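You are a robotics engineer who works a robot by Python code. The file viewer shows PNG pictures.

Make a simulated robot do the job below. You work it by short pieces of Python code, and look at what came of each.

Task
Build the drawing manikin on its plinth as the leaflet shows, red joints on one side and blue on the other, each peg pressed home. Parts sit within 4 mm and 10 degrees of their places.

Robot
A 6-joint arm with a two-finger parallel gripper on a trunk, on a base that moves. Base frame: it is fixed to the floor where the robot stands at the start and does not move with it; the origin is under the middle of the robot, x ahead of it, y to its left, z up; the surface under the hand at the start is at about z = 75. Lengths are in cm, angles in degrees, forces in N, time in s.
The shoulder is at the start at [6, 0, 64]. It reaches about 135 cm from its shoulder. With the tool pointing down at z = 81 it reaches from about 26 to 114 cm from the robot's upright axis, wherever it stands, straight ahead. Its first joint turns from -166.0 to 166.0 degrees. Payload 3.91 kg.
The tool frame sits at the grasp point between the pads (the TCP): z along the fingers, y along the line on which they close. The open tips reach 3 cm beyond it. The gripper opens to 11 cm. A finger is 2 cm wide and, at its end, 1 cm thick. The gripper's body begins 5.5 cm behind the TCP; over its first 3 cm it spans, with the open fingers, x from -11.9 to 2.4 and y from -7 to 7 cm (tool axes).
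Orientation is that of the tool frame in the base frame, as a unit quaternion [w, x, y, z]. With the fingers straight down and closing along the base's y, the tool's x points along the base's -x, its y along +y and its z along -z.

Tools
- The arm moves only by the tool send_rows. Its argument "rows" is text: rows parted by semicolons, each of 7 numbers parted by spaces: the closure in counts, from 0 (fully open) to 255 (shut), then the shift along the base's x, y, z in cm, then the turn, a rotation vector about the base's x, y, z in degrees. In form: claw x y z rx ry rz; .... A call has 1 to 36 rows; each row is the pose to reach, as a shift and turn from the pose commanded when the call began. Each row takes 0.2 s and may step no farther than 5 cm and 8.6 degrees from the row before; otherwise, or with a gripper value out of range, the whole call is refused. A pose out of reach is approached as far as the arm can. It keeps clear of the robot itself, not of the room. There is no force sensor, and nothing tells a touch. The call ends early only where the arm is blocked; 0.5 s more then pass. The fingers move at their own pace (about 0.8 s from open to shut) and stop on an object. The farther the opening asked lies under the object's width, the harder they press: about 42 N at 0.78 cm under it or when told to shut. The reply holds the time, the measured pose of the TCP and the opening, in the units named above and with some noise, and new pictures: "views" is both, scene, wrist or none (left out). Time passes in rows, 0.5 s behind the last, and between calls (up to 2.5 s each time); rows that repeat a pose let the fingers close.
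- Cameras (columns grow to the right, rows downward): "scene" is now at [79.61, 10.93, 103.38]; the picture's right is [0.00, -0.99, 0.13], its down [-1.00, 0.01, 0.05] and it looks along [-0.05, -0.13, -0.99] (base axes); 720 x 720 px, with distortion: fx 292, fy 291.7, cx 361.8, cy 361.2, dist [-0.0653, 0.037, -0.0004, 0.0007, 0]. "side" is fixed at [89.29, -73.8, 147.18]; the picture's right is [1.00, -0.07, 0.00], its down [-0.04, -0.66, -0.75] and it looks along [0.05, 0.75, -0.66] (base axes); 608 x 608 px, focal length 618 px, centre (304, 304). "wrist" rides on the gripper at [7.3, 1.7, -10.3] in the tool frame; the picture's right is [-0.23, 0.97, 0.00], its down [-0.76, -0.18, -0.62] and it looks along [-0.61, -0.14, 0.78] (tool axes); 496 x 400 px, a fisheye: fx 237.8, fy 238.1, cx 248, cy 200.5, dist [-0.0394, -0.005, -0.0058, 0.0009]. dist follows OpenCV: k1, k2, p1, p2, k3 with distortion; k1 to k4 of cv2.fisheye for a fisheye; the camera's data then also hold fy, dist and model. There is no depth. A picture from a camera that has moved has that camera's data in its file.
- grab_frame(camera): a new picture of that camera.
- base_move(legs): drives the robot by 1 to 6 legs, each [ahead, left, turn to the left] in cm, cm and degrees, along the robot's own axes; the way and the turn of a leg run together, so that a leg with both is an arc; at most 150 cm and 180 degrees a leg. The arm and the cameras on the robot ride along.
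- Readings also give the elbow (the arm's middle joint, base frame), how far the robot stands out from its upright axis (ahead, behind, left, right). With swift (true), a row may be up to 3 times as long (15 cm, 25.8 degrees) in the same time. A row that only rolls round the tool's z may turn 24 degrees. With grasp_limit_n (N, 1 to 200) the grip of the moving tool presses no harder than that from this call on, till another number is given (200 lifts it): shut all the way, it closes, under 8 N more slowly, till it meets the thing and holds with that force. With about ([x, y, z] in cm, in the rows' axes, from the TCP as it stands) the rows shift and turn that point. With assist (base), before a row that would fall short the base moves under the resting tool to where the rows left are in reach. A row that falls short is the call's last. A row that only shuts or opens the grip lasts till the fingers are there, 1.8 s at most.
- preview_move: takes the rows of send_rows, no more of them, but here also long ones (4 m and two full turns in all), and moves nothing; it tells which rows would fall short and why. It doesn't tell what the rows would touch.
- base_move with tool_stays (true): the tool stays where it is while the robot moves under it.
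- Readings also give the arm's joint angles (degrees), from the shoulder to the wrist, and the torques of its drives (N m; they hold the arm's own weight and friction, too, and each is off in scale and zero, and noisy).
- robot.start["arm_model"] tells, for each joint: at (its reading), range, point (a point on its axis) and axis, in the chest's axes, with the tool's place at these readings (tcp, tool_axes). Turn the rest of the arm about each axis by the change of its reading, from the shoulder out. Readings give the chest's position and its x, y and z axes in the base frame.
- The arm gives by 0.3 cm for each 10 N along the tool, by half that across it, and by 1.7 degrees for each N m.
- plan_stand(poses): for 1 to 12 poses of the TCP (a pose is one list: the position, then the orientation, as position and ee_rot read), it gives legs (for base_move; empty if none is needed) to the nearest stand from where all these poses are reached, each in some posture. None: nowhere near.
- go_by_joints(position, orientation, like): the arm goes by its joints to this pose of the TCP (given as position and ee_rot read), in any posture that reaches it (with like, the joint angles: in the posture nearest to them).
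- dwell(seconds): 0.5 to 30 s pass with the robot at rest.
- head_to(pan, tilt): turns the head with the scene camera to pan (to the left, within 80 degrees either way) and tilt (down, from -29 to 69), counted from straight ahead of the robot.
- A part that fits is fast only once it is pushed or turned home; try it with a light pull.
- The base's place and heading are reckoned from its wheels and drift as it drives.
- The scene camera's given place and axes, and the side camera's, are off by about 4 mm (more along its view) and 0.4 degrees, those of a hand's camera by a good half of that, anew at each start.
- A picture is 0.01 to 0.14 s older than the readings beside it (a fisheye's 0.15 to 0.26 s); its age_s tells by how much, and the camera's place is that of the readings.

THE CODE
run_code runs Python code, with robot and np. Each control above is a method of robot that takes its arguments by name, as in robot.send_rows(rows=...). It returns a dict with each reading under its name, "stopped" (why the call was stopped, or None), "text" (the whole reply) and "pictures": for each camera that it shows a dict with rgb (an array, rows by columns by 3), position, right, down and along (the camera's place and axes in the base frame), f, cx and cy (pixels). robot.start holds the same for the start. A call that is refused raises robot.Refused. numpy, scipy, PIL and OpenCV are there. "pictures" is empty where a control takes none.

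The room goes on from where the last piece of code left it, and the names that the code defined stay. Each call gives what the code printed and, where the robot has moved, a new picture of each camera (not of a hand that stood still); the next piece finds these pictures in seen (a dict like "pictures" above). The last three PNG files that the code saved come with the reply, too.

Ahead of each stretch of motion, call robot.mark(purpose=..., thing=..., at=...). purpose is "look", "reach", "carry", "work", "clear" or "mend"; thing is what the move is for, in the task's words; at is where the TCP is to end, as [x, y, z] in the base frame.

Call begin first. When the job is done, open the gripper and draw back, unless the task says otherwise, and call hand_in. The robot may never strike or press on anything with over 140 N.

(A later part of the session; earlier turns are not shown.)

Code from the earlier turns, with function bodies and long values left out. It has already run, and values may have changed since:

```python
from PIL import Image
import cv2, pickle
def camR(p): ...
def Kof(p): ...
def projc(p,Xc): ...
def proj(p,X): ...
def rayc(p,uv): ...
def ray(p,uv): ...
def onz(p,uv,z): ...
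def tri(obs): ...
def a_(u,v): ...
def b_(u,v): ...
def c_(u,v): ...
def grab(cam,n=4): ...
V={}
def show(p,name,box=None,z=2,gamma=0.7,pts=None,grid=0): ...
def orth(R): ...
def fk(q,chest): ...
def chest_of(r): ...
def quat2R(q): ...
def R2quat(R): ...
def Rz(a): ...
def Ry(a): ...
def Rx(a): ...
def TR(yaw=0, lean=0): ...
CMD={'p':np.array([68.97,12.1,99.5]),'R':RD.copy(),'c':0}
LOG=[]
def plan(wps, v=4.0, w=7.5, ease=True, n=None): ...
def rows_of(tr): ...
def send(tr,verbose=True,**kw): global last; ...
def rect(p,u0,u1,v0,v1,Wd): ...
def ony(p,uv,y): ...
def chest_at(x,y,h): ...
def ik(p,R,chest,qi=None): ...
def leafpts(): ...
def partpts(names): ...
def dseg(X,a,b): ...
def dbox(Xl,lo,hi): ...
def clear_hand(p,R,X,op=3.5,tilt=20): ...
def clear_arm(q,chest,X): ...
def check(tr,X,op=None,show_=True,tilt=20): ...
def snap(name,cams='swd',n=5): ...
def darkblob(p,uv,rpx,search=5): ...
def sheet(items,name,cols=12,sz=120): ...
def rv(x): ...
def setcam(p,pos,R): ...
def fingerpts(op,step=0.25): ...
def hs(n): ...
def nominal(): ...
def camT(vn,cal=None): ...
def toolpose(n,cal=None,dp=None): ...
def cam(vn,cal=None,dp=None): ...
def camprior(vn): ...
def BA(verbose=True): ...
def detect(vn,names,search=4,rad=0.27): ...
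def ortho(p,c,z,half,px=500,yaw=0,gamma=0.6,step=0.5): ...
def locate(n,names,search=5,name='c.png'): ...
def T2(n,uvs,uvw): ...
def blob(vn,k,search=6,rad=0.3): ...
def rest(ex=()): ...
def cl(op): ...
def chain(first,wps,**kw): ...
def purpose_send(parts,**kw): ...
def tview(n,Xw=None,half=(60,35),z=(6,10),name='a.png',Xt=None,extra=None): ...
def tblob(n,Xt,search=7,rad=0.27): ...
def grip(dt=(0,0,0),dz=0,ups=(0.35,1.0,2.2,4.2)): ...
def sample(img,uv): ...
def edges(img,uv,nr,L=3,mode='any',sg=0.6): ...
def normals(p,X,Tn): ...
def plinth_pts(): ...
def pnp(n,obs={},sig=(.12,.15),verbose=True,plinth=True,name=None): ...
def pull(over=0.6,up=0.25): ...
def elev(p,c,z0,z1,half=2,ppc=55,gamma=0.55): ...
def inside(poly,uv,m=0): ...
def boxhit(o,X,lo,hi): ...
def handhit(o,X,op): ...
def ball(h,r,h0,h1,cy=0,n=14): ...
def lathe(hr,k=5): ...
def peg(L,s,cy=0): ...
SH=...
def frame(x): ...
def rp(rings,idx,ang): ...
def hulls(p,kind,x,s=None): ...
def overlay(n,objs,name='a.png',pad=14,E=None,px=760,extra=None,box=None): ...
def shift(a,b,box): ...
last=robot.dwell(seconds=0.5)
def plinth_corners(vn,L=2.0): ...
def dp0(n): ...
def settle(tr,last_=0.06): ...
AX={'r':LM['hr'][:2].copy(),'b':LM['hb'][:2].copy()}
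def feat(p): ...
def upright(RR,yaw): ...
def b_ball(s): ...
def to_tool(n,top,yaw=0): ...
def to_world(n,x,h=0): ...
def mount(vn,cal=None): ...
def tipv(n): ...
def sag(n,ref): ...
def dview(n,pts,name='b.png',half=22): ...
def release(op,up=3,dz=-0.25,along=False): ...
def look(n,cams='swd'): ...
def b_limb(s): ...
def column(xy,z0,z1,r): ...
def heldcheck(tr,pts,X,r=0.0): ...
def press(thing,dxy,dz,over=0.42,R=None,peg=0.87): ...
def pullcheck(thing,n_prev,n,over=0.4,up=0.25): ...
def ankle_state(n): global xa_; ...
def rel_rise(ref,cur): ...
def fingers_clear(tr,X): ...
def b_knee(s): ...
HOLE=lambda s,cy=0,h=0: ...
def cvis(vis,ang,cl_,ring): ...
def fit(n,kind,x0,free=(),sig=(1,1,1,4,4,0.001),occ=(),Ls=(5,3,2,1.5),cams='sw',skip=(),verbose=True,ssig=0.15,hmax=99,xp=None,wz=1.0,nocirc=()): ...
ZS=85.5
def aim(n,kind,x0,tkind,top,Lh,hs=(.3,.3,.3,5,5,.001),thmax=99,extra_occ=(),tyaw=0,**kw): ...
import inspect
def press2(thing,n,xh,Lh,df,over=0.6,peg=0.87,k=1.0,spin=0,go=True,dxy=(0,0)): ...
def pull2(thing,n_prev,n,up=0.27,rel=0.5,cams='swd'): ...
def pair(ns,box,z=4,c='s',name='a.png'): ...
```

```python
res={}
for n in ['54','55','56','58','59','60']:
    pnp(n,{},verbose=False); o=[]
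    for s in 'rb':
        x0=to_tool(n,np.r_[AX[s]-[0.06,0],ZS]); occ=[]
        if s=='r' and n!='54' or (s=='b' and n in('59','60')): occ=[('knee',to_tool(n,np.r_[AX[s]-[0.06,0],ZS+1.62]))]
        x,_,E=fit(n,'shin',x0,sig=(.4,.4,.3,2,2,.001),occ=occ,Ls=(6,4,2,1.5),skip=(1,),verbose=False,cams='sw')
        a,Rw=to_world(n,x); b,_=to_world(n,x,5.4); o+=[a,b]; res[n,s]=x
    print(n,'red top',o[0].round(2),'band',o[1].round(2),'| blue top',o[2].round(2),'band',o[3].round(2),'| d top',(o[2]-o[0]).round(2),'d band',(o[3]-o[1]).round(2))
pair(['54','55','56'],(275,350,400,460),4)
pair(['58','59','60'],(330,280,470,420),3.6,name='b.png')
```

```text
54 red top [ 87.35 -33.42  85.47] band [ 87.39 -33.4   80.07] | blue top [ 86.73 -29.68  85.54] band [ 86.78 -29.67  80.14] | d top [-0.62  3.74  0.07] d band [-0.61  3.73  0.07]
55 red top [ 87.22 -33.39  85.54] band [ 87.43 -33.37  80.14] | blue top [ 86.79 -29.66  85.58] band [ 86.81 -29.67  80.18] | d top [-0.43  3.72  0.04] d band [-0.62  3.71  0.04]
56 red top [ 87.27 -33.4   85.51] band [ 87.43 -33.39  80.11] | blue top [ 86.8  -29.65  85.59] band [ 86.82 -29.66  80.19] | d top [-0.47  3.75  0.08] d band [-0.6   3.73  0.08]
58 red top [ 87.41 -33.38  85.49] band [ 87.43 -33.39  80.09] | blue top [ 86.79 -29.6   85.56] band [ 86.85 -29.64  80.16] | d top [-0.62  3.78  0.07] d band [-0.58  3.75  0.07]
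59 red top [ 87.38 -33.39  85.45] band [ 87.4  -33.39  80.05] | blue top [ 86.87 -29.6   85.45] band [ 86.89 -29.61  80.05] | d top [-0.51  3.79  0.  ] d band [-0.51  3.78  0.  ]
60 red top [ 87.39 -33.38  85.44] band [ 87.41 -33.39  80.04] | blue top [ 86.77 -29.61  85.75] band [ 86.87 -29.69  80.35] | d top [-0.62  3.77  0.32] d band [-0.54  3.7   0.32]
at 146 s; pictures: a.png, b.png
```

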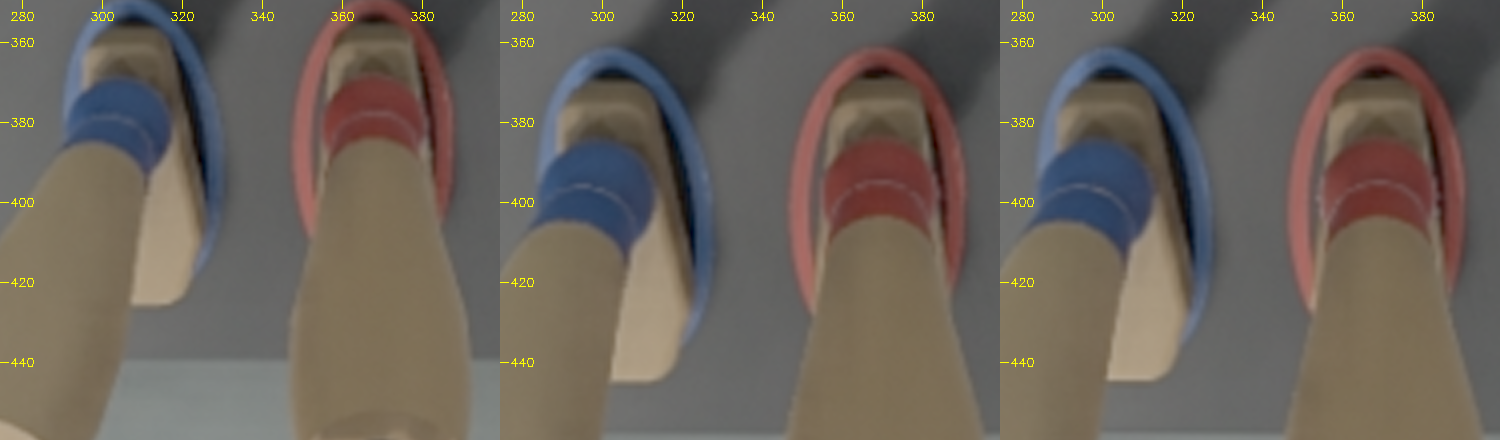

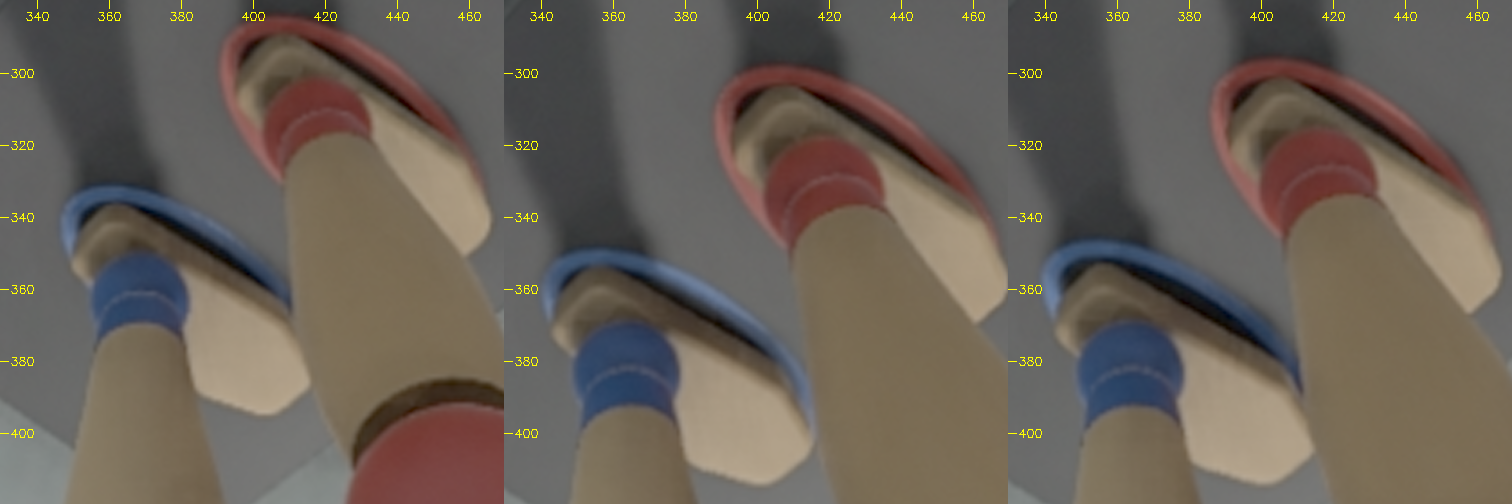

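```python
ns=[k[1:] for k in V if k[0]=='d']; print(ns)
ref=V['d59']
for n in ns:
    if not n.isdigit() or int(n)<10: continue
    o=[]
    for box in[(233,484,255,501),(237,512,262,531),(222,548,250,572)]:
        try: s,cc=shift(ref,V['d'+n],box); o.append('%5.2f %5.2f (%.2f)'%(s[0],s[1],cc))
        except Exception as e: o.append('   --   ')
    print(n,V['d'+n]['tcp'],V['d'+n]['open'],' | '.join(o))
p=cam('d59'); print(proj(p,[84,-30,77.5]),proj(p,[84,-30,77.6]))
```

```text
['0', '1', '2', '3', '4', '5', '6', '7', '8', '9', '11', '12', '13', '14', '15', '16', '18', '19', '20', '21', '22', '23', '24', '25', '26', '28', '29', '30', '31', '32', '33', '34', '35', '36', '37', '38', '44', '45', '47', '48', '49', '50', '51', '52', '53', '54', '55', '56', '57', '58', '59', '60']
11 [ 87.91 -33.41  80.59] 1.53  0.86  0.06 (0.35) | -0.05 -0.02 (0.99) |  0.13  0.03 (1.00)
12 [69.71 30.73 79.89] 2.87  0.85  0.07 (0.36) |  0.11 -0.05 (0.99) |  0.02  0.04 (1.00)
13 [ 86.99 -29.82  82.25] 1.57    --    |  0.00  0.04 (1.00) |  0.07 -0.04 (1.00)
14 [ 87.3  -29.63  80.05] 1.53 -0.65 -0.12 (0.98) | -0.02  0.01 (1.00) | -0.01 -0.15 (0.99)
15 [ 87.3  -29.63  80.05] 1.53 -0.54  0.11 (0.97) | -0.00  0.03 (1.00) |  0.03 -0.13 (0.99)
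16 [76.68  0.92 82.72] 3.34 -0.27 -0.02 (0.98) |  0.07 -0.03 (1.00) | -0.01 -0.00 (1.00)
18 [ 87.25 -33.28  86.97] 0.03 -0.51  0.58 (0.76) |  0.08 -0.06 (1.00) |  0.01  0.03 (1.00)
19 [ 77.25 -11.28  79.79] 3.61 -0.28  0.07 (0.97) |  0.07  0.14 (0.97) | -0.82  0.13 (0.93)
20 [ 77.5  -12.14  78.04] 1.73 -0.29  0.06 (0.97) |  0.08  0.14 (0.96) | -0.86  0.14 (0.93)
21 [ 77.52 -12.16  80.99] 1.73 -0.30  0.17 (0.95) |  0.09  0.14 (0.97) | -0.74  0.06 (0.93)
22 [ 88.15 -31.62  86.76] 1.73 -0.37 -0.05 (0.98) | -0.04  0.27 (0.97) | -0.84  0.08 (0.93)
23 [ 88.27 -31.66  85.27] 1.73 -0.60  0.04 (0.93) | -0.08  0.25 (0.97) | -0.84  0.07 (0.93)
24 [ 88.32 -31.68  84.89] 1.73 -0.61  0.01 (0.94) | -0.08  0.26 (0.96) | -1.05  0.03 (0.93)
25 [ 88.33 -31.72  84.9 ] 1.73 -0.57  0.02 (0.94) | -0.11  0.25 (0.96) | -1.09  0.06 (0.93)
26 [82.68 31.25 82.29] 3.35 -0.26 -0.01 (0.99) |  0.02 -0.00 (1.00) | -0.01  0.00 (1.00)
28 [82.92 31.41 84.08] 1.81 -0.24 -0.02 (0.98) |  0.04 -0.01 (1.00) | -0.01  0.00 (1.00)
29 [ 86.82 -29.69  86.87] 1.78 -0.26  0.01 (0.98) |  0.03 -0.02 (1.00) |  0.01 -0.01 (1.00)
30 [ 86.82 -29.46  85.12] 1.77 -0.32 -0.02 (0.98) | -0.01  0.01 (1.00) |  0.02 -0.01 (1.00)
31 [ 86.7  -29.45  85.31] 1.78 -0.89 -2.09 (0.97) | -0.02  0.01 (1.00) |  0.02 -0.03 (1.00)
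32 [ 86.87 -29.53  86.4 ] 1.77    --    | -0.01  0.03 (1.00) |  0.01 -0.01 (1.00)
33 [ 86.72 -29.5   85.09] 1.77 -0.53 -0.17 (0.98) |  0.01 -0.01 (1.00) |  0.00 -0.04 (1.00)
34 [ 86.87 -29.43  85.23] 1.77 -0.63 -1.43 (0.96) | -0.00 -0.01 (1.00) |  0.02 -0.03 (1.00)
35 [ 86.87 -29.36  87.04] 1.77    --    |  0.02  0.01 (1.00) |  0.01 -0.02 (1.00)
36 [ 86.85 -29.7   84.95] 1.77 -0.60  0.28 (0.98) |  0.00 -0.00 (1.00) |  0.02 -0.02 (1.00)
37 [ 86.81 -29.52  85.31] 1.78 -0.80 -1.63 (0.96) |  0.01 -0.01 (1.00) |  0.01 -0.05 (1.00)
38 [ 86.82 -29.54  84.93] 1.78 -0.60  0.22 (0.97) | -0.01 -0.00 (1.00) | -0.00 -0.02 (1.00)
44 [ 86.73 -29.51  88.79] 1.78 -1.95  1.67 (0.38) |  0.08 -0.06 (0.99) |  0.01 -0.03 (1.00)
45 [ 86.77 -29.57  84.79] 1.78 -0.56  0.23 (0.98) | -0.01 -0.02 (1.00) |  0.01 -0.05 (1.00)
47 [ 84.7  -29.97  81.25] 2.57    --    | -0.13  0.55 (0.89) | -0.99 -0.14 (0.90)
48 [ 85.34 -29.82  80.29] 1.53    --    | -0.03  0.46 (0.91) | -0.99 -0.17 (0.91)
49 [ 85.25 -30.    81.56] 1.53  2.47 -2.78 (0.28) | -0.13  0.58 (0.81) | -0.72 -0.15 (0.92)
50 [ 85.33 -29.84  80.12] 1.53  0.91 -0.86 (0.12) | -0.00  0.51 (0.92) | -1.02 -0.15 (0.90)
51 [ 85.35 -29.84  80.12] 1.51  4.11 -1.50 (0.52) | -0.00  0.54 (0.92) | -0.96 -0.18 (0.91)
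52 [ 85.35 -29.84  80.12] 1.51  4.13 -0.94 (0.32) | -0.01  0.50 (0.91) | -0.98 -0.17 (0.91)
53 [69.17 36.57 79.63] 3.12 -0.22 -0.21 (0.98) | -0.03 -0.01 (1.00) | -0.04  0.01 (1.00)
54 [ 87.42 -33.4   90.64] 1.85 -0.26 -0.19 (0.98) | -0.02 -0.00 (1.00) | -0.01 -0.01 (1.00)
55 [ 87.51 -33.35  88.71] 1.87 -0.24 -0.24 (0.98) | -0.01 -0.02 (1.00) | -0.02 -0.01 (1.00)
56 [ 87.53 -33.39  88.7 ] 1.85 -0.25 -0.20 (0.98) |  0.01 -0.04 (1.00) | -0.02 -0.00 (1.00)
57 [70.96  6.43 80.  ] 3.36 -0.23 -0.23 (0.98) | -0.01 -0.00 (1.00) | -0.00 -0.02 (1.00)
58 [ 87.11 -29.89  90.35] 1.85 -0.22 -0.24 (0.98) |  0.01 -0.03 (1.00) |  0.01  0.01 (1.00)
59 [ 87.21 -30.1   88.64] 1.85 -0.00  0.00 (1.00) | -0.00  0.00 (1.00) | -0.00  0.00 (1.00)
60 [ 87.21 -29.99  88.91] 1.85 -0.50 -0.71 (0.98) | -0.02  0.00 (1.00) |  0.01 -0.01 (1.00)
[[242.32  495.772]] [[242.266 495.336]]
at 146 s; pictures: none, as the robot has not moved
```

```python
for i,(c,r_) in enumerate(LOG[:-32]):
    if r_['clock']>20: print(r_['clock'],c['p'].round(2),c['c'],'err',(np.array(r_['position'])-c['p']).round(2),'op',r_['opening'],'tq',np.round(r_['joint torques'],1)[[0,1,3,4,5]])
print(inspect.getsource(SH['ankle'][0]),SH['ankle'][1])
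Image.fromarray(np.hstack([np.clip(V['s'+n]['rgb'],0,255).astype(np.uint8) for n in['47','50']])).save('a.png')
Image.fromarray(np.hstack([np.clip(V['w'+n]['rgb'],0,255).astype(np.uint8) for n in['47','50','52']])).save('b.png')
Image.fromarray(np.hstack([np.clip(V['s'+n]['rgb'],0,255).astype(np.uint8) for n in['14','29']])).save('c.png')
```

```text
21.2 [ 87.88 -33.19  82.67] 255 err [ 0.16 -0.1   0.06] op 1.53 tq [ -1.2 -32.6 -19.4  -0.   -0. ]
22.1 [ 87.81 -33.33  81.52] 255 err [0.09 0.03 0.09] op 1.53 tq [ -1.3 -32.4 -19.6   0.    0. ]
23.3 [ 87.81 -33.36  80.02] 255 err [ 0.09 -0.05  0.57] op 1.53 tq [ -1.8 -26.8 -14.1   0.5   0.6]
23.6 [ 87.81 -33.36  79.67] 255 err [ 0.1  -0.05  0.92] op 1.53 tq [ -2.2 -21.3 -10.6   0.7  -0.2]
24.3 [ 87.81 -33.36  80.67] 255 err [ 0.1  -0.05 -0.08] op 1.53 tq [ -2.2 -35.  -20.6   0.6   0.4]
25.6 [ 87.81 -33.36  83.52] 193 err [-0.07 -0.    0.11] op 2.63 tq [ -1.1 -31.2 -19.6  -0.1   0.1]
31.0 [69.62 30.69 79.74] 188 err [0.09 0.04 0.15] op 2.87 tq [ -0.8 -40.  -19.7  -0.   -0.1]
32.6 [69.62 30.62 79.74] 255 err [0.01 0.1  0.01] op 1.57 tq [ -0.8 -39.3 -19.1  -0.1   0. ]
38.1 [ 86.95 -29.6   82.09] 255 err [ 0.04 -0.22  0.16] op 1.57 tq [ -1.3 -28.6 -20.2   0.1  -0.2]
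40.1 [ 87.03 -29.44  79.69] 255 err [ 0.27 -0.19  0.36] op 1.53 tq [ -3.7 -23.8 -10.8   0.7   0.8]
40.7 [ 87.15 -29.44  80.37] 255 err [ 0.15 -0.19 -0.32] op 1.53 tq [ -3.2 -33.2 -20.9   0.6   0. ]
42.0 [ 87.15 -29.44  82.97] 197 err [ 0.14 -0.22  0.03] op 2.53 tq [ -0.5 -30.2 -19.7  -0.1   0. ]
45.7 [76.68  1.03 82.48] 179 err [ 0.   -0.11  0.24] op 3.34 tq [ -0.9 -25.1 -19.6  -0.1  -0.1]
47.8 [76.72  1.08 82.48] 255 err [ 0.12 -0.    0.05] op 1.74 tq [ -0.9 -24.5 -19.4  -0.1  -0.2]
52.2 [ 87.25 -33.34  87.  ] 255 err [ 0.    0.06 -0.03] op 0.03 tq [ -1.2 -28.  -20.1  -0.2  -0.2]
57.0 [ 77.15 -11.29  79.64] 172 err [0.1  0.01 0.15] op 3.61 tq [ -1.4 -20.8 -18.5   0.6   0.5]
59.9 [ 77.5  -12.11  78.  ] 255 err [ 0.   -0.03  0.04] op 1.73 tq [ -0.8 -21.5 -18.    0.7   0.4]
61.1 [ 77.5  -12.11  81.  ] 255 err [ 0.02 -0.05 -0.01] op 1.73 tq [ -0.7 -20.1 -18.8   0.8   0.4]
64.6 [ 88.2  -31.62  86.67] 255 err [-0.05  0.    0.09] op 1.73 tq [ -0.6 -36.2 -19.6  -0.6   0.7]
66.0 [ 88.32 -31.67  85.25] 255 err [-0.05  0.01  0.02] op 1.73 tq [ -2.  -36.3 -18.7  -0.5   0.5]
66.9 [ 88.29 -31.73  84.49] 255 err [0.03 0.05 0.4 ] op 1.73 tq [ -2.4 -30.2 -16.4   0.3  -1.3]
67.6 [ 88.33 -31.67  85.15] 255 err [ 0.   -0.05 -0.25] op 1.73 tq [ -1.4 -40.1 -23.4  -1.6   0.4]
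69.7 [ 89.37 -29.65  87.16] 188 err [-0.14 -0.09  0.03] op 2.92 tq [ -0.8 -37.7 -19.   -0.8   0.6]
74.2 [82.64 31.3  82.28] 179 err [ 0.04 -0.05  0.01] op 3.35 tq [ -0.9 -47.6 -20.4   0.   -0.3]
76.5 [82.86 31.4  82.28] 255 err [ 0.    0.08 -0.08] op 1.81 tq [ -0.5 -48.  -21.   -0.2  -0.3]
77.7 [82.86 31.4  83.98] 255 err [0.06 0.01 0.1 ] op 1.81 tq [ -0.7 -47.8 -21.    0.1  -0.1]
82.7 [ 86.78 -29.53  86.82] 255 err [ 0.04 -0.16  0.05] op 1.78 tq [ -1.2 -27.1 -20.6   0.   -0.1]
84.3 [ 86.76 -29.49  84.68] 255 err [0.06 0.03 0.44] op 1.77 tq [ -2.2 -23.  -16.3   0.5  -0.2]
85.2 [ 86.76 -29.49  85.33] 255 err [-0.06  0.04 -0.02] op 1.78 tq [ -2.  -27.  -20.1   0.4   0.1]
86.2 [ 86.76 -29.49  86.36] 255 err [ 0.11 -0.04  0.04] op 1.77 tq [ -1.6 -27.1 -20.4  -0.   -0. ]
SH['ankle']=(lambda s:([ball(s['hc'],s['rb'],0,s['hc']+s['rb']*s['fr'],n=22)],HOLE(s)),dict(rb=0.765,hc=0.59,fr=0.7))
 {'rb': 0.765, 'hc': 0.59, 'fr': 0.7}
at 146 s; pictures: a.png, b.png, c.png
```

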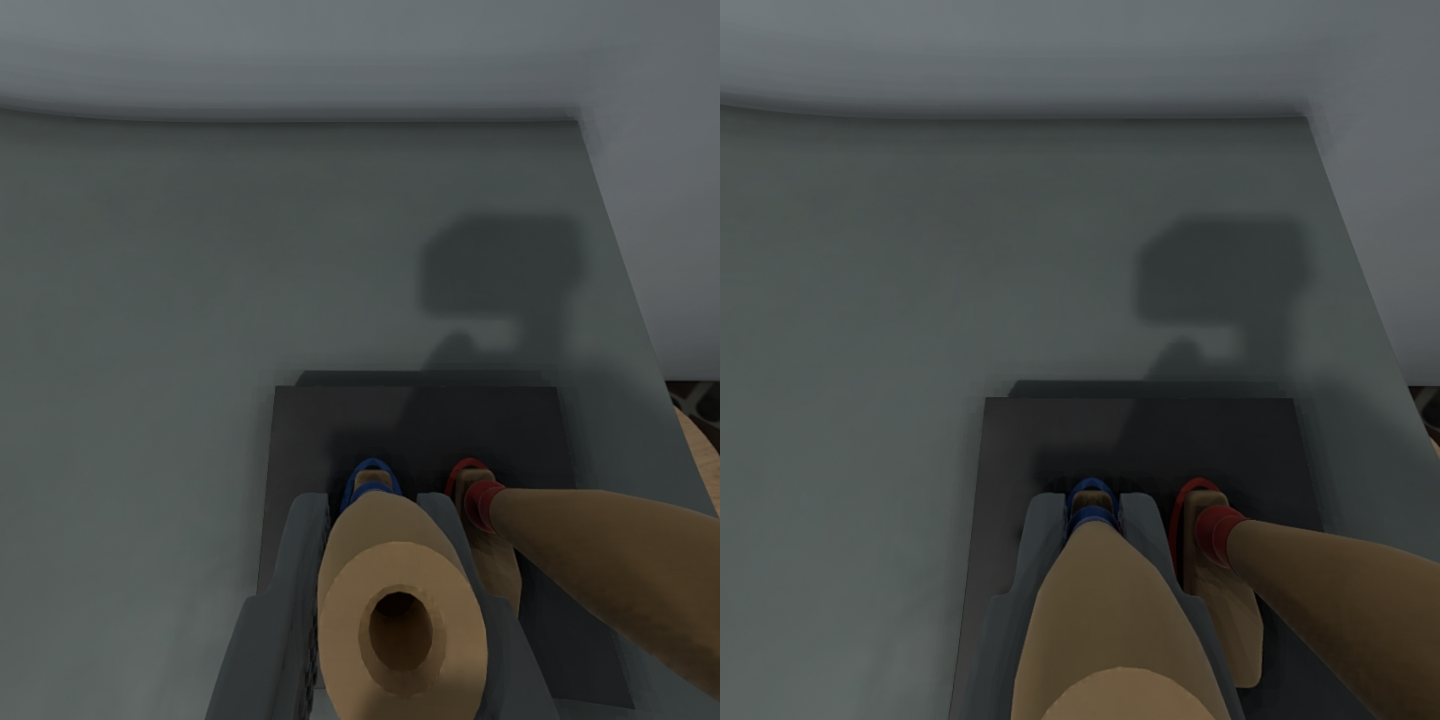

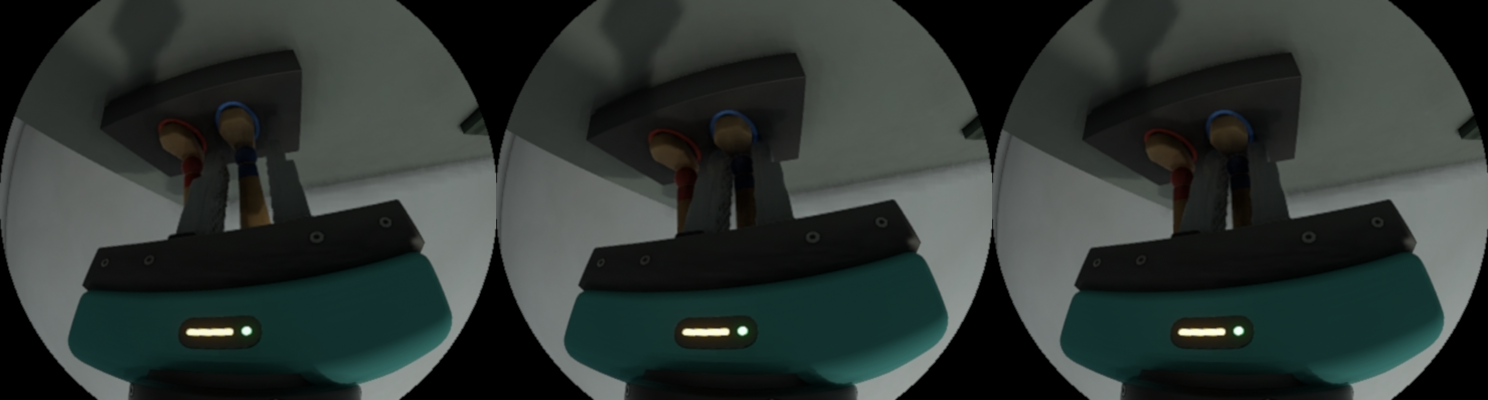

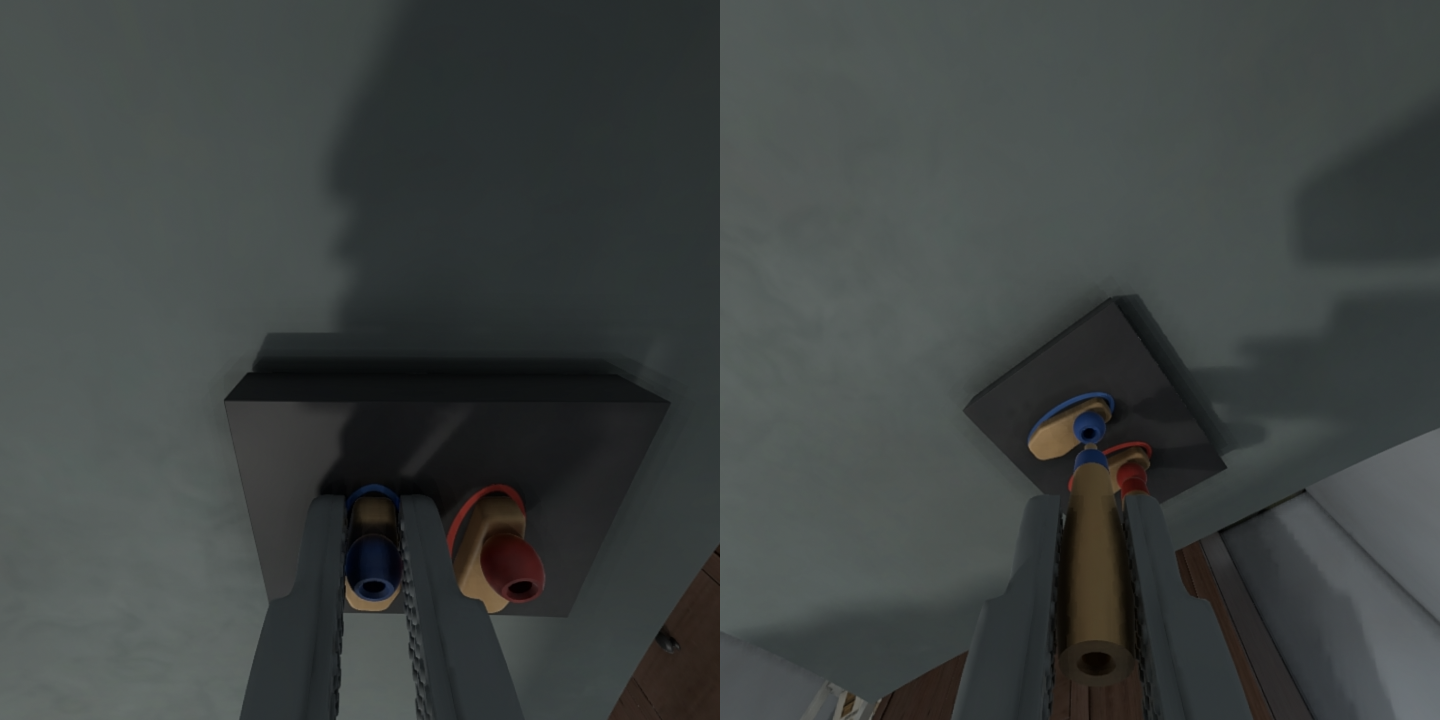

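```python
for n in ['13','14','15','18','22','23','24','29','30','47','54','55','56','58','59','60']:
    try:
        pnp(n,{},verbose=False); o=[]
        for s in 'rb':
            x0=to_tool(n,np.r_[AX[s],79.1]); occ=[]
            has=(s=='r' and int(n)>=24) or (s=='b' and int(n)>=30)
            if has: occ=[('shin',to_tool(n,np.r_[AX[s],ZS]))]
            x,_,E=fit(n,'ankle',x0,sig=(.3,.3,.3,.1,.1,.001),occ=occ,Ls=(4,3,2,1.5),verbose=False,nocirc=(0,1,2) if has else ())
            o.append(to_world(n,x)[0])
        print(n,o[0].round(2),o[1].round(2),'d',(o[1]-o[0]).round(2))
    except Exception as e: print(n,'fail',e)
for a,b,boxes in [('50','51',[(255,385,300,420),(545,385,590,420),(290,650,460,715),(470,490,530,560)]),('50','52',[(255,385,300,420),(545,385,590,420),(290,650,460,715),(470,490,530,560)]),('55','56',[(215,300,260,335),(420,295,460,330),(230,490,285,535)]),('14','15',[(215,365,270,420),(630,365,680,420),(480,530,550,610),(350,535,400,605)])]:
    print(a,b,[shift(V['s'+a],V['s'+b],bx)[0] for bx in boxes])
```

```text
13 [ 87.39 -33.4   79.09] [ 86.78 -29.76  79.15] d [-0.6   3.64  0.06]
14 [ 87.45 -33.32  79.09] [ 86.82 -29.56  79.04] d [-0.63  3.76 -0.05]
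15 [ 87.4 -33.4  79.1] [ 86.81 -29.65  79.09] d [-0.59  3.75 -0.01]
18 [ 87.4  -33.46  79.05] [ 86.84 -29.69  79.07] d [-0.56  3.77  0.02]
22 [ 87.38 -33.31  79.12] [ 86.9  -29.55  79.2 ] d [-0.48  3.77  0.08]
23 [ 87.38 -33.34  79.07] [ 86.92 -29.55  79.16] d [-0.47  3.79  0.09]
24 [ 87.41 -33.35  79.06] [ 86.95 -29.53  79.16] d [-0.45  3.82  0.1 ]
29 [ 87.39 -33.39  79.15] [ 86.85 -29.65  79.2 ] d [-0.55  3.74  0.05]
30 [ 87.36 -33.38  79.08] [ 86.8  -29.62  79.06] d [-0.56  3.76 -0.02]
47 [ 87.35 -33.38  79.03] [ 86.81 -29.65  79.1 ] d [-0.54  3.73  0.07]
54 [ 87.34 -33.42  79.01] [ 86.8  -29.67  79.1 ] d [-0.55  3.74  0.09]
55 [ 87.37 -33.4   79.07] [ 86.82 -29.66  79.14] d [-0.55  3.74  0.08]
56 [ 87.38 -33.4   79.08] [ 86.83 -29.66  79.16] d [-0.55  3.74  0.08]
58 [ 87.51 -33.42  79.31] [ 86.84 -29.62  79.08] d [-0.68  3.8  -0.23]
59 [ 87.67 -33.44  79.6 ] [ 86.94 -29.63  79.11] d [-0.73  3.8  -0.49]
60 [ 87.71 -33.45  79.71] [ 86.87 -29.68  79.34] d [-0.85  3.77 -0.38]
50 51 [array([-0.2 , -0.06], dtype=float32), array([ 0.22, -0.14], dtype=float32), array([0.11, 3.09], dtype=float32), array([0.22, 0.42], dtype=float32)]
50 52 [array([-0.25, -0.03], dtype=float32), array([ 0.24, -0.25], dtype=float32), array([-0.67,  4.54], dtype=float32), array([0.26, 0.44], dtype=float32)]
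55 56 [array([-0.23, -0.11], dtype=float32), array([-0.01,  0.04], dtype=float32), array([-1.29,  0.3 ], dtype=float32)]
14 15 [array([ 0.21, -0.03], dtype=float32), array([0.26, 1.1 ], dtype=float32), array([-0.15,  0.91], dtype=float32), array([ 0.2 , -0.26], dtype=float32)]
at 146 s; pictures: none, as the robot has not moved
```

```python
C0=(AX['r']+AX['b'])/2+[-1.2,-0.18]
pnp('7',{},verbose=False)
o=[ortho(cam(v),C0,z,4,px=480,yaw=8.6) for v,z in[('d3',76.97),('w7',76.97),('s7',76.97),('d57',77.6),('w54',77.7),('w18',77.7)]]
Image.fromarray(np.vstack([np.hstack(o[:3]),np.hstack(o[3:])])).save('a.png')
```

```text
at 146 s; pictures: a.png
```

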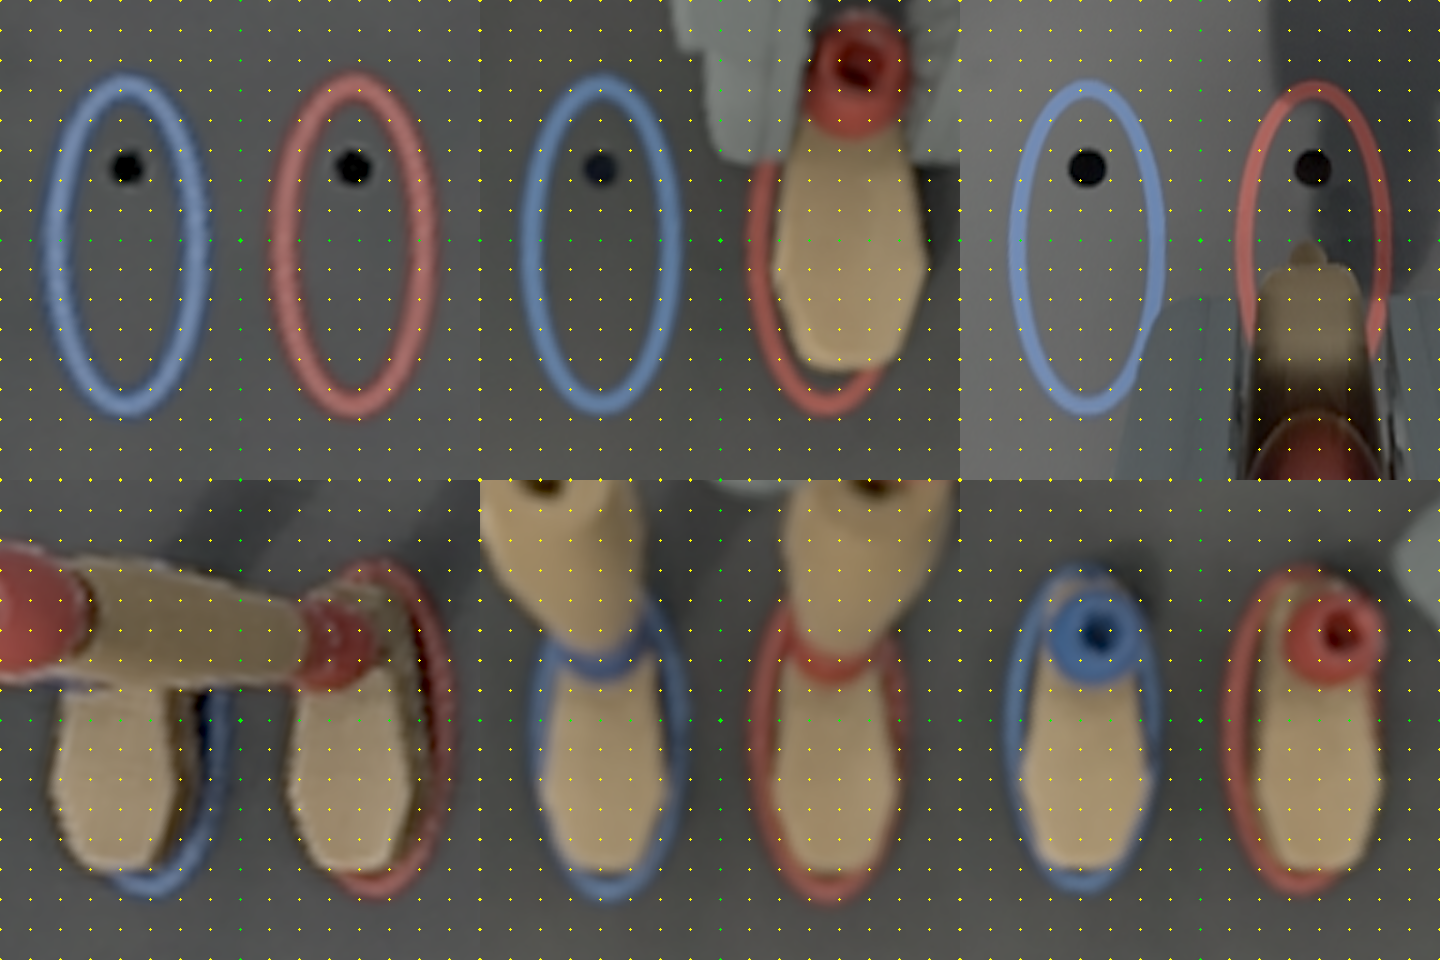

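```python
R=CMD['R']; p=CMD['p'].copy(); zs=[0.5,1.6,3.6,5.3,5.6,4.4,2.6,1.45,1.2,1.15]
tr=[(p+[0,0,z],R,255) for z in zs]
r=purpose_send([(('mend','blue foot'),tr)]); look('61'); pnp('61',{})
def legfit(n,s,x0=None,knee=True):
    x0=to_tool(n,np.r_[AX[s]-[0.03,0],ZS]) if x0 is None else x0
    t_,R_=frame(x0); xk_=x0.copy(); xk_[:3]-=R_[:,2]*1.62
    x,_,E=fit(n,'shin',x0,sig=(.3,.3,.3,2,2,.001),occ=[('knee',xk_)] if knee else [],Ls=(5,3,2,1.5),skip=(1,),verbose=False); return x
x61=legfit('61','b',res['60','b']); print(res['60','b'],x61)
for n,x in(('59',res['59','b']),('60',res['60','b']),('61',x61)): print(n,to_world(n,x,-0.8)[0],to_world(n,x,5.4)[0],to_world(n,x,9.4)[0])
print([shift(V['s60'],V['s61'],b)[0] for b in[(352,372,378,398),(345,540,400,580)]])
pair(['60','61'],(320,260,480,420),4.5)
```

```text
t 148.3 pos [87.29, -30.11, 90.07] err [ 0.007 -0.037  0.01 ] rot err [ 0.019 -0.075  0.181] open 1.85 tq [-1.41, -31.01, -0.07, -20.37, -0.06, 0.07, 0.4] stopped None
pnp 61 vis-cmd [ 0.018 -0.078 -0.028] [ 0.069 -0.137  0.115] res [] edges {'s': 57, 'w': 51} 0.17
[  0.056   0.027   3.177  -1.812 -13.365 -40.065] [  0.128   0.026   3.164  -1.816 -14.37  -40.065]
59 [ 86.869 -29.596  86.248] [ 86.891 -29.615  80.048] [ 86.906 -29.627  76.048]
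60 [ 86.754 -29.599  86.553] [ 86.869 -29.693  80.354] [ 86.944 -29.754  76.355]
61 [ 86.634 -29.68   87.762] [ 86.845 -29.841  81.568] [ 86.981 -29.944  77.572]
[array([ 0.04, -0.04], dtype=float32), array([ 0.02, -0.01], dtype=float32)]
at 148 s; pictures: scene, wrist, side, a.png
```

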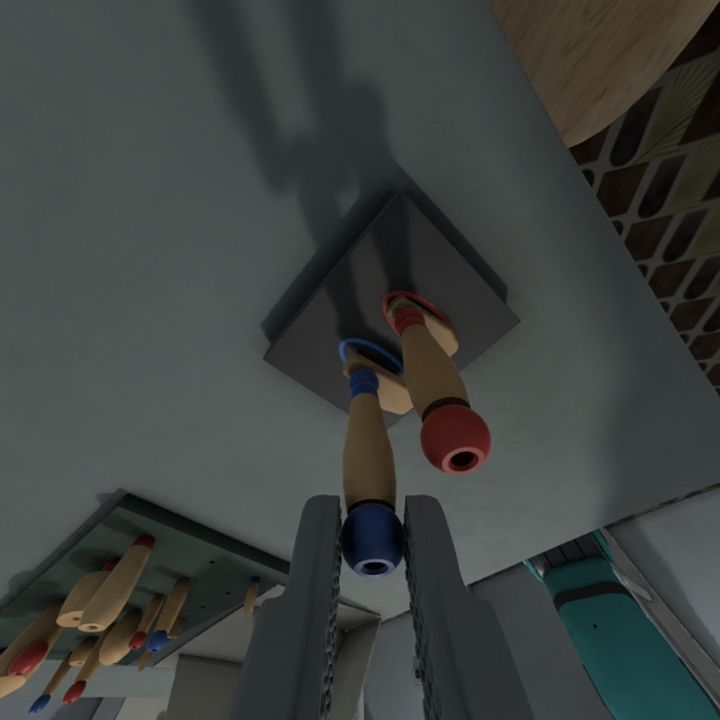

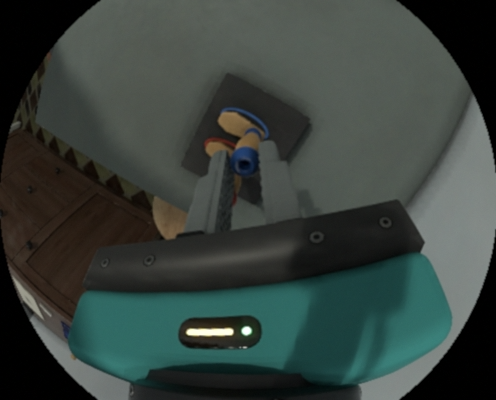

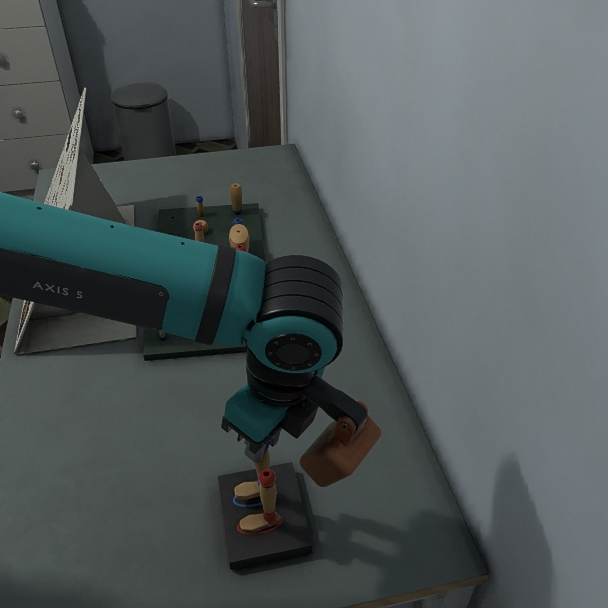

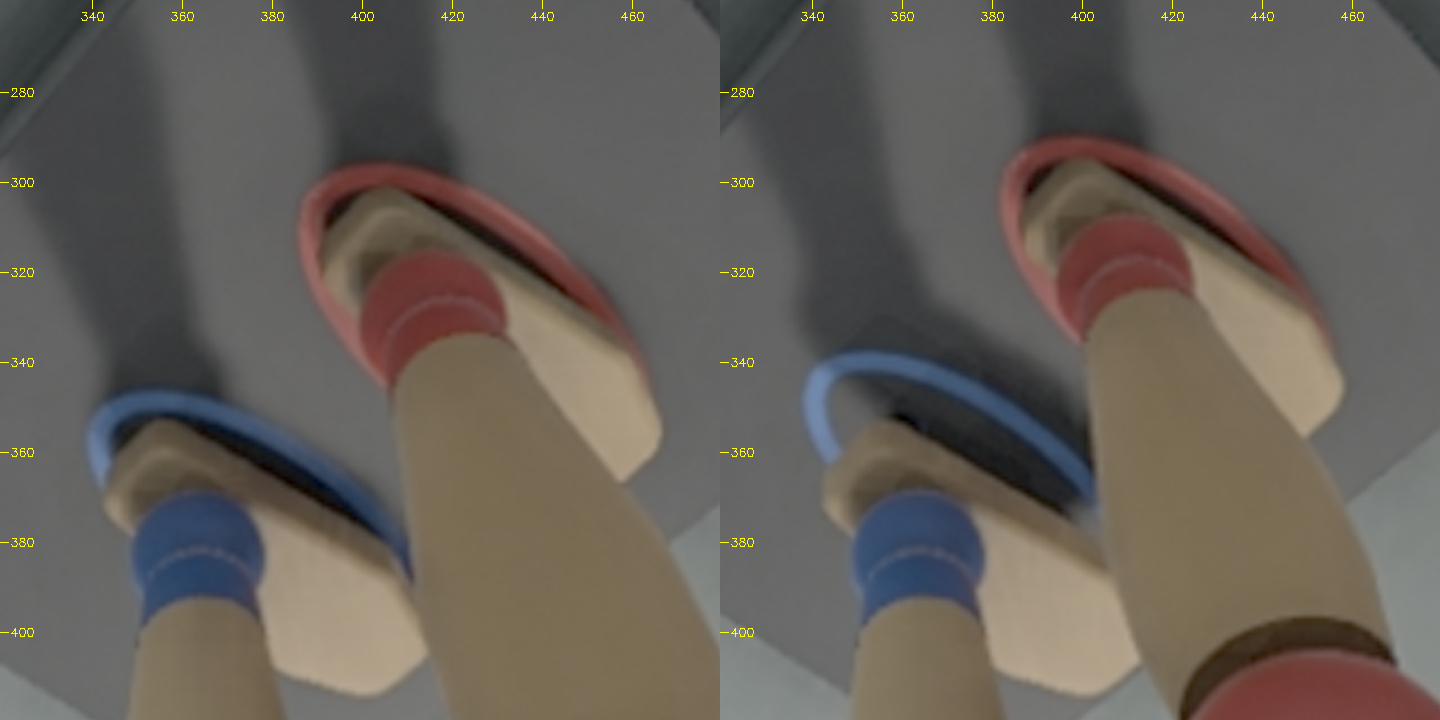

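```python
xl=res['59','b']
for n in('59','60','61'): print(n,toolpose(n)[0],to_world(n,xl,-0.8)[0],to_world(n,xl,9.0)[0],to_world(n,xl)[1][:,2])
print(AX)
# hand motion 60->61 from static patches seen by both hand cameras
def relmove(a,b,pts,half=11,cams='sw'):
    obs=[]
    for c in cams:
        pa=cam(c+a); pb=cam(c+b); A=V[c+a]['rgb'].mean(2).astype(np.float32); Bm=V[c+b]['rgb'].mean(2).astype(np.float32)
        for X in pts:
            u=proj(pa,X)[0]; v=proj(pb,X)[0]; h=half if c=='s' else 7
            ta=cv2.getRectSubPix(A,(2*h+1,2*h+1),tuple(map(float,u))); tb=cv2.getRectSubPix(Bm,(2*h+1,2*h+1),tuple(map(float,v)))
            try:
                cc,M=cv2.findTransformECC(ta,tb,np.eye(2,3,dtype=np.float32),cv2.MOTION_TRANSLATION,(3,100,1e-6),None,1)
                if cc>0.95: obs.append((c,X,v+M[:,2])); print(c,np.round(X,1),M[:,2].round(2),round(cc,3))
            except Exception: pass
    return obs
Xp,_=plinth_pts(); cen=Xp.mean(0); Q=Rz(8.6); L_=(Xp-cen)@Q; cs=[cen+Q@np.array([a,b,0]) for a in(L_[:,0].min(),L_[:,0].max()) for b in(L_[:,1].min(),L_[:,1].max())]
obs=relmove('60','61',cs+[np.r_[AX['r'],78.5],np.r_[AX['r']+[0.0,0],86.3],np.r_[AX['b']+[1.3,0.2],76.97]])
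```

```text
59 [ 87.419 -29.965  88.591] [ 86.869 -29.596  86.248] [ 86.904 -29.625  76.448] [ 0.004 -0.003 -1.   ]
60 [ 87.362 -30.015  88.848] [ 86.812 -29.648  86.504] [ 86.847 -29.683  76.704] [ 0.004 -0.004 -1.   ]
61 [ 87.301 -30.151  90.032] [ 86.755 -29.782  87.688] [ 86.808 -29.812  77.888] [ 0.005 -0.003 -1.   ]
{'r': array([ 87.38 , -33.399]), 'b': array([ 86.807, -29.65 ])}
w [ 82.5 -38.3  76.9] [ 0.78 -0.53] 0.985
w [ 80.7 -26.4  76.9] [0.24 0.81] 0.987
w [ 92.3 -36.8  76.9] [ 0.23 -0.58] 0.985
w [ 87.4 -33.4  86.3] [-2.79 -2.75] 0.991
at 148 s; pictures: none, as the robot has not moved
```

```python
def ringpts(s,n=72):
    a=np.arange(n)*2*np.pi/n; Q=Rz(8.6); c=np.r_[AX[s],76.99]+Q@[-1.29,0,0]
    return c+np.c_[2.66*np.cos(a),1.24*np.sin(a),0*a]@Q.T, np.c_[-2.66*np.sin(a),1.24*np.cos(a),0*a]@Q.T
o=[]
for n in('59','61'):
    h=to_world(n,xl,9.0)[0]; ax=np.array([[h[0]+0.31*np.cos(a),h[1]+0.31*np.sin(a),76.95] for a in np.arange(16)*np.pi/8]); hb=ax+np.r_[AX['b']-h[:2],0]
    row=[]
    for c,box,z in(('s',(325,280,475,400),4.6),('w',(190,95,290,175),6.9)):
        p=cam(c+n); row.append(show(V[c+n],None,box,z,0.55,pts=proj(p,np.vstack([ringpts('b')[0],ringpts('r')[0],hb])),grid=20)[:550,:688])
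    o.append(np.hstack(row))
Image.fromarray(np.vstack(o)).save('a.png')
```

```text
at 148 s; pictures: a.png
```

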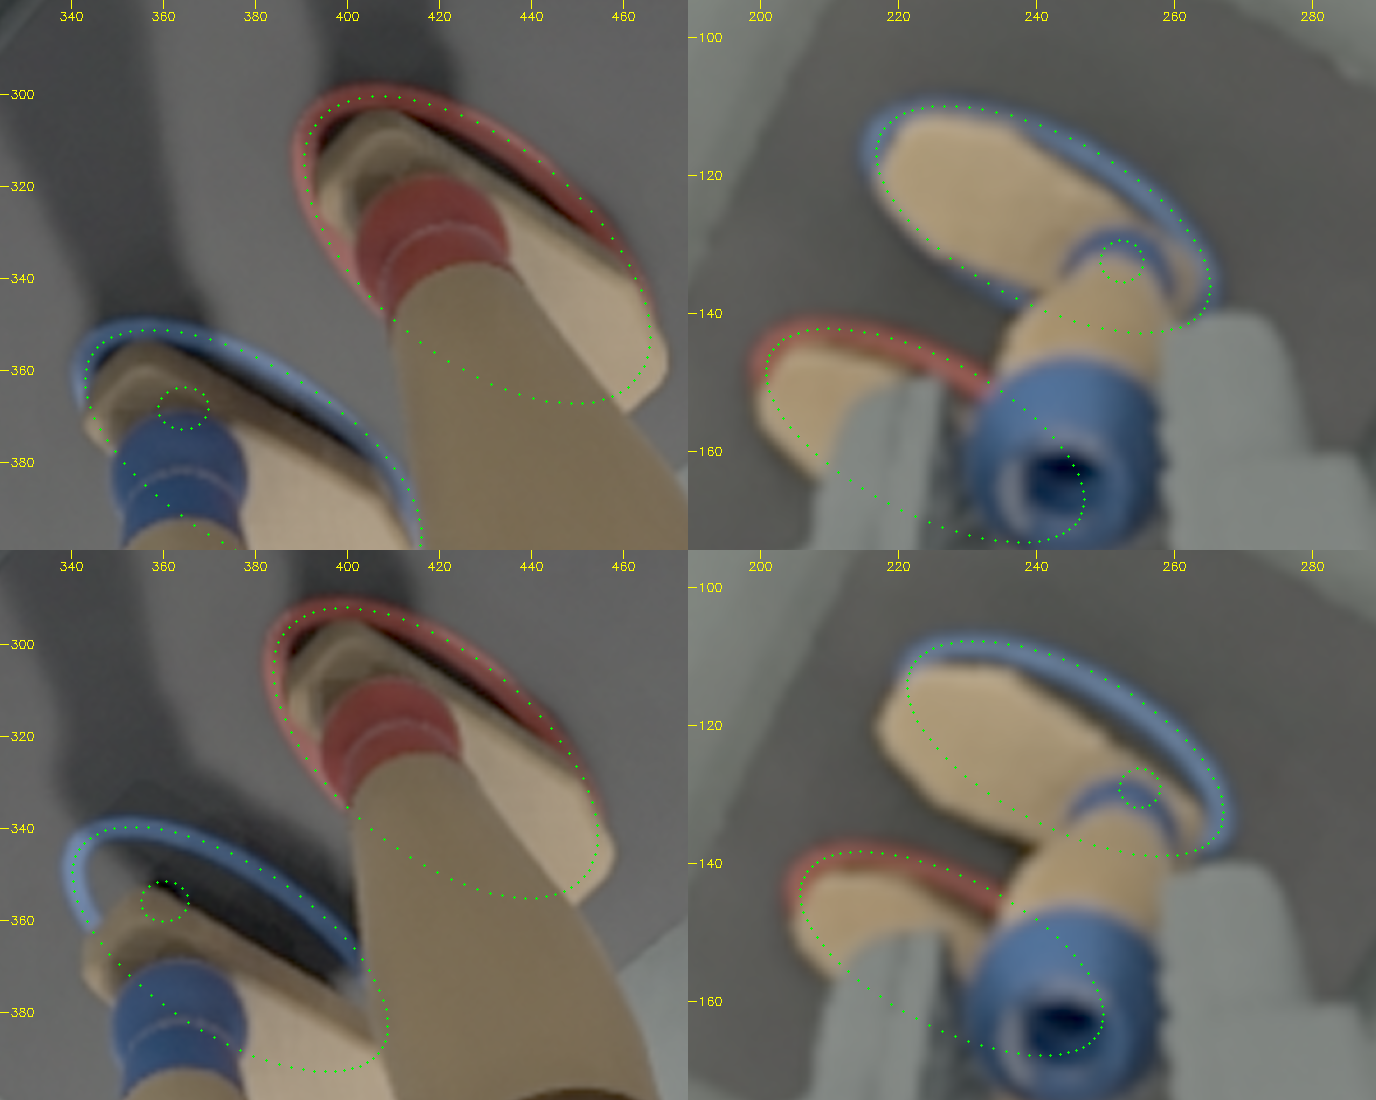

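```python
R=CMD['R']; p=CMD['p']+[0.04,0.14,0]; p[2]=88.64
tr=[(p+[0,0,z],R,255) for z in(1.25,0.95,0.65,0.3,-0.05,-0.4)]
r=purpose_send([(('mend','blue foot'),tr)])
if r['position'][2]<88.8:
    r=send([(p+[0,0,z],R,255) for z in(-0.5,-0.7,-1.1,-1.55,-1.6)],grasp_limit_n=38)
look('62'); pnp('62',{}); print([shift(V['s60'],V['s62'],b)[0] for b in[(352,372,378,398),(345,540,400,580)]]); print(shift(V['d59'],V['d62'],(233,484,255,501)))
pair(['59','62'],(320,260,540,600),3)
```

```text
t 149.9 pos [87.45, -29.88, 88.74] err [0.127 0.053 0.5  ] rot err [ 0.084 -0.233  0.206] open 1.85 tq [-1.4, -24.46, -0.03, -14.86, -0.2, -0.46, 0.38] stopped None
t 151.5 pos [87.32, -30.11, 87.48] err [-0.003 -0.177  0.44 ] rot err [ 0.018 -0.449  0.308] open 1.8 tq [-1.2, -23.8, -0.16, -13.29, -0.33, -0.32, 0.4] stopped None
pnp 62 vis-cmd [ 0.062 -0.025  0.425] [ 0.064 -0.365  0.221] res [] edges {'s': 57, 'w': 48} 0.12
Traceback (most recent call last):
  File "code94", line 6, in <module>
    look('62'); pnp('62',{}); print([shift(V['s60'],V['s62'],b)[0] for b in[(352,372,378,398),(345,540,400,580)]]); print(shift(V['d59'],V['d62'],(233,484,255,501)))
                                     ~~~~~^^^^^^^^^^^^^^^^^^^^^
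  File "code35", line 5, in shift
    M=np.eye(2,3,dtype=np.float32); cc,M=cv2.findTransformECC(A,B,M,cv2.MOTION_TRANSLATION,(3,100,1e-6),None,1); return M[:,2].round(2),round(cc,3)
                                         ~~~~~~~~~~~~~~~~~~~~^^^^^^^^^^^^^^^^^^^^^^^^^^^^^^^^^^^^^^^^^^^^^^^^^^
cv2.error: OpenCV(4.12.0) /io/opencv/modules/video/src/ecc.cpp:589: error: (-7:Iterations do not converge) The algorithm stopped before its convergence. The correlation is going to be minimized. Images may be uncorrelated or non-overlapped in function 'findTransformECC'
at 152 s; pictures: scene, wrist, side
```

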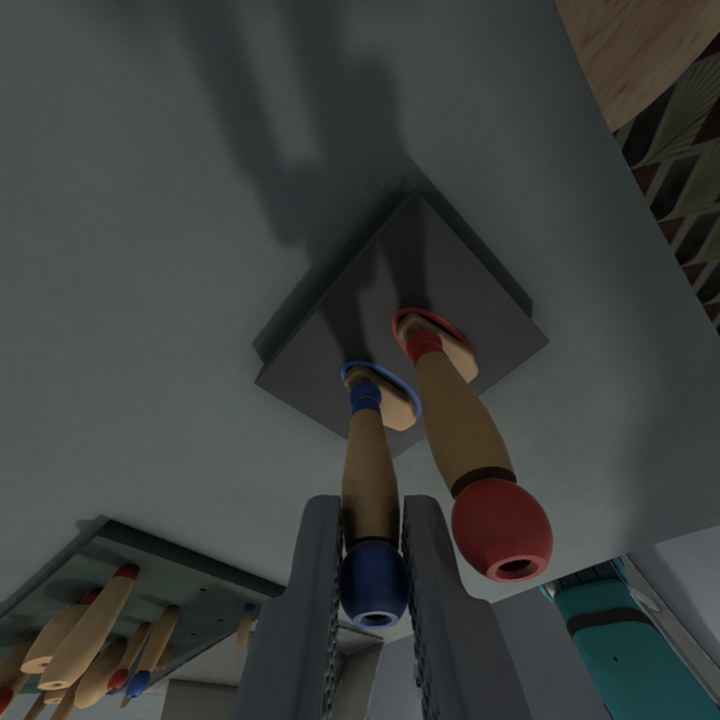

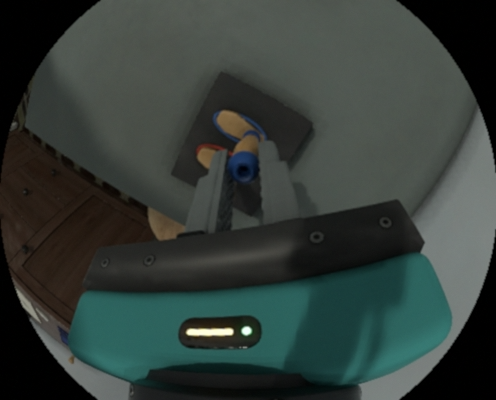

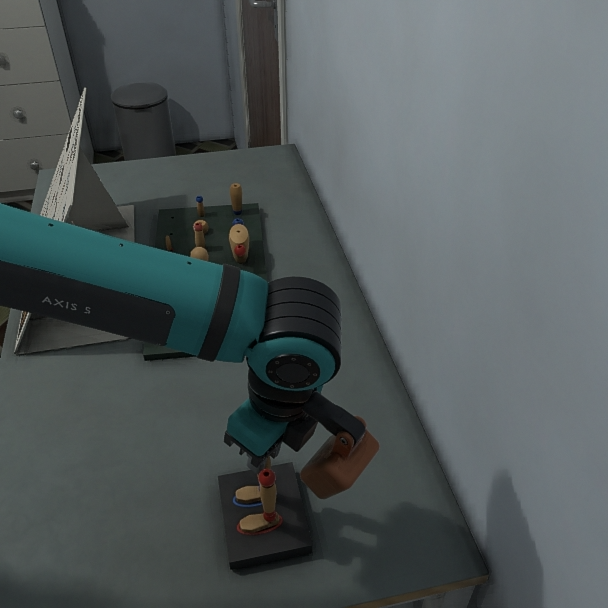

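```python
RL=np.vstack([column(AX['r'],79,85.5,0.97),column(AX['r'],85.8,86.9,0.97),column(AX['r'],86.9,87.15,0.6)])
R=CMD['R']; p=CMD['p']+[0,-0.05,0]
tr=[(p+[0,0,z],R,255) for z in(-0.3,-0.7,-1.0)]
print(fingers_clear([(q,Q,cl(1.85)) for q,Q,_ in tr],RL)); w_=check(tr,RL,op=1.85)
if min(w_.values())>0.3:
    r=purpose_send([(('mend','blue foot'),tr)]); look('63'); pnp('63',{}); print(shift(V['d59'],V['d63'],(233,484,255,501)))
    pair(['62','63'],(320,290,560,640),3)
```

```text
[0.28 0.2  0.14]
rows 3 {'fore': 17.2, 'wrist': 14.6, 'body': 3.9, 'neck': 7.3, 'wcam': 9.2, 'scam': 4.0, 'brk': 9.5, 'fing': 0.1} q end [  4.   9.   0. 103.   6.  79.  34.] j6 max 80.0 j7 34.0 34.0
at 152 s; pictures: none, as the robot has not moved
```

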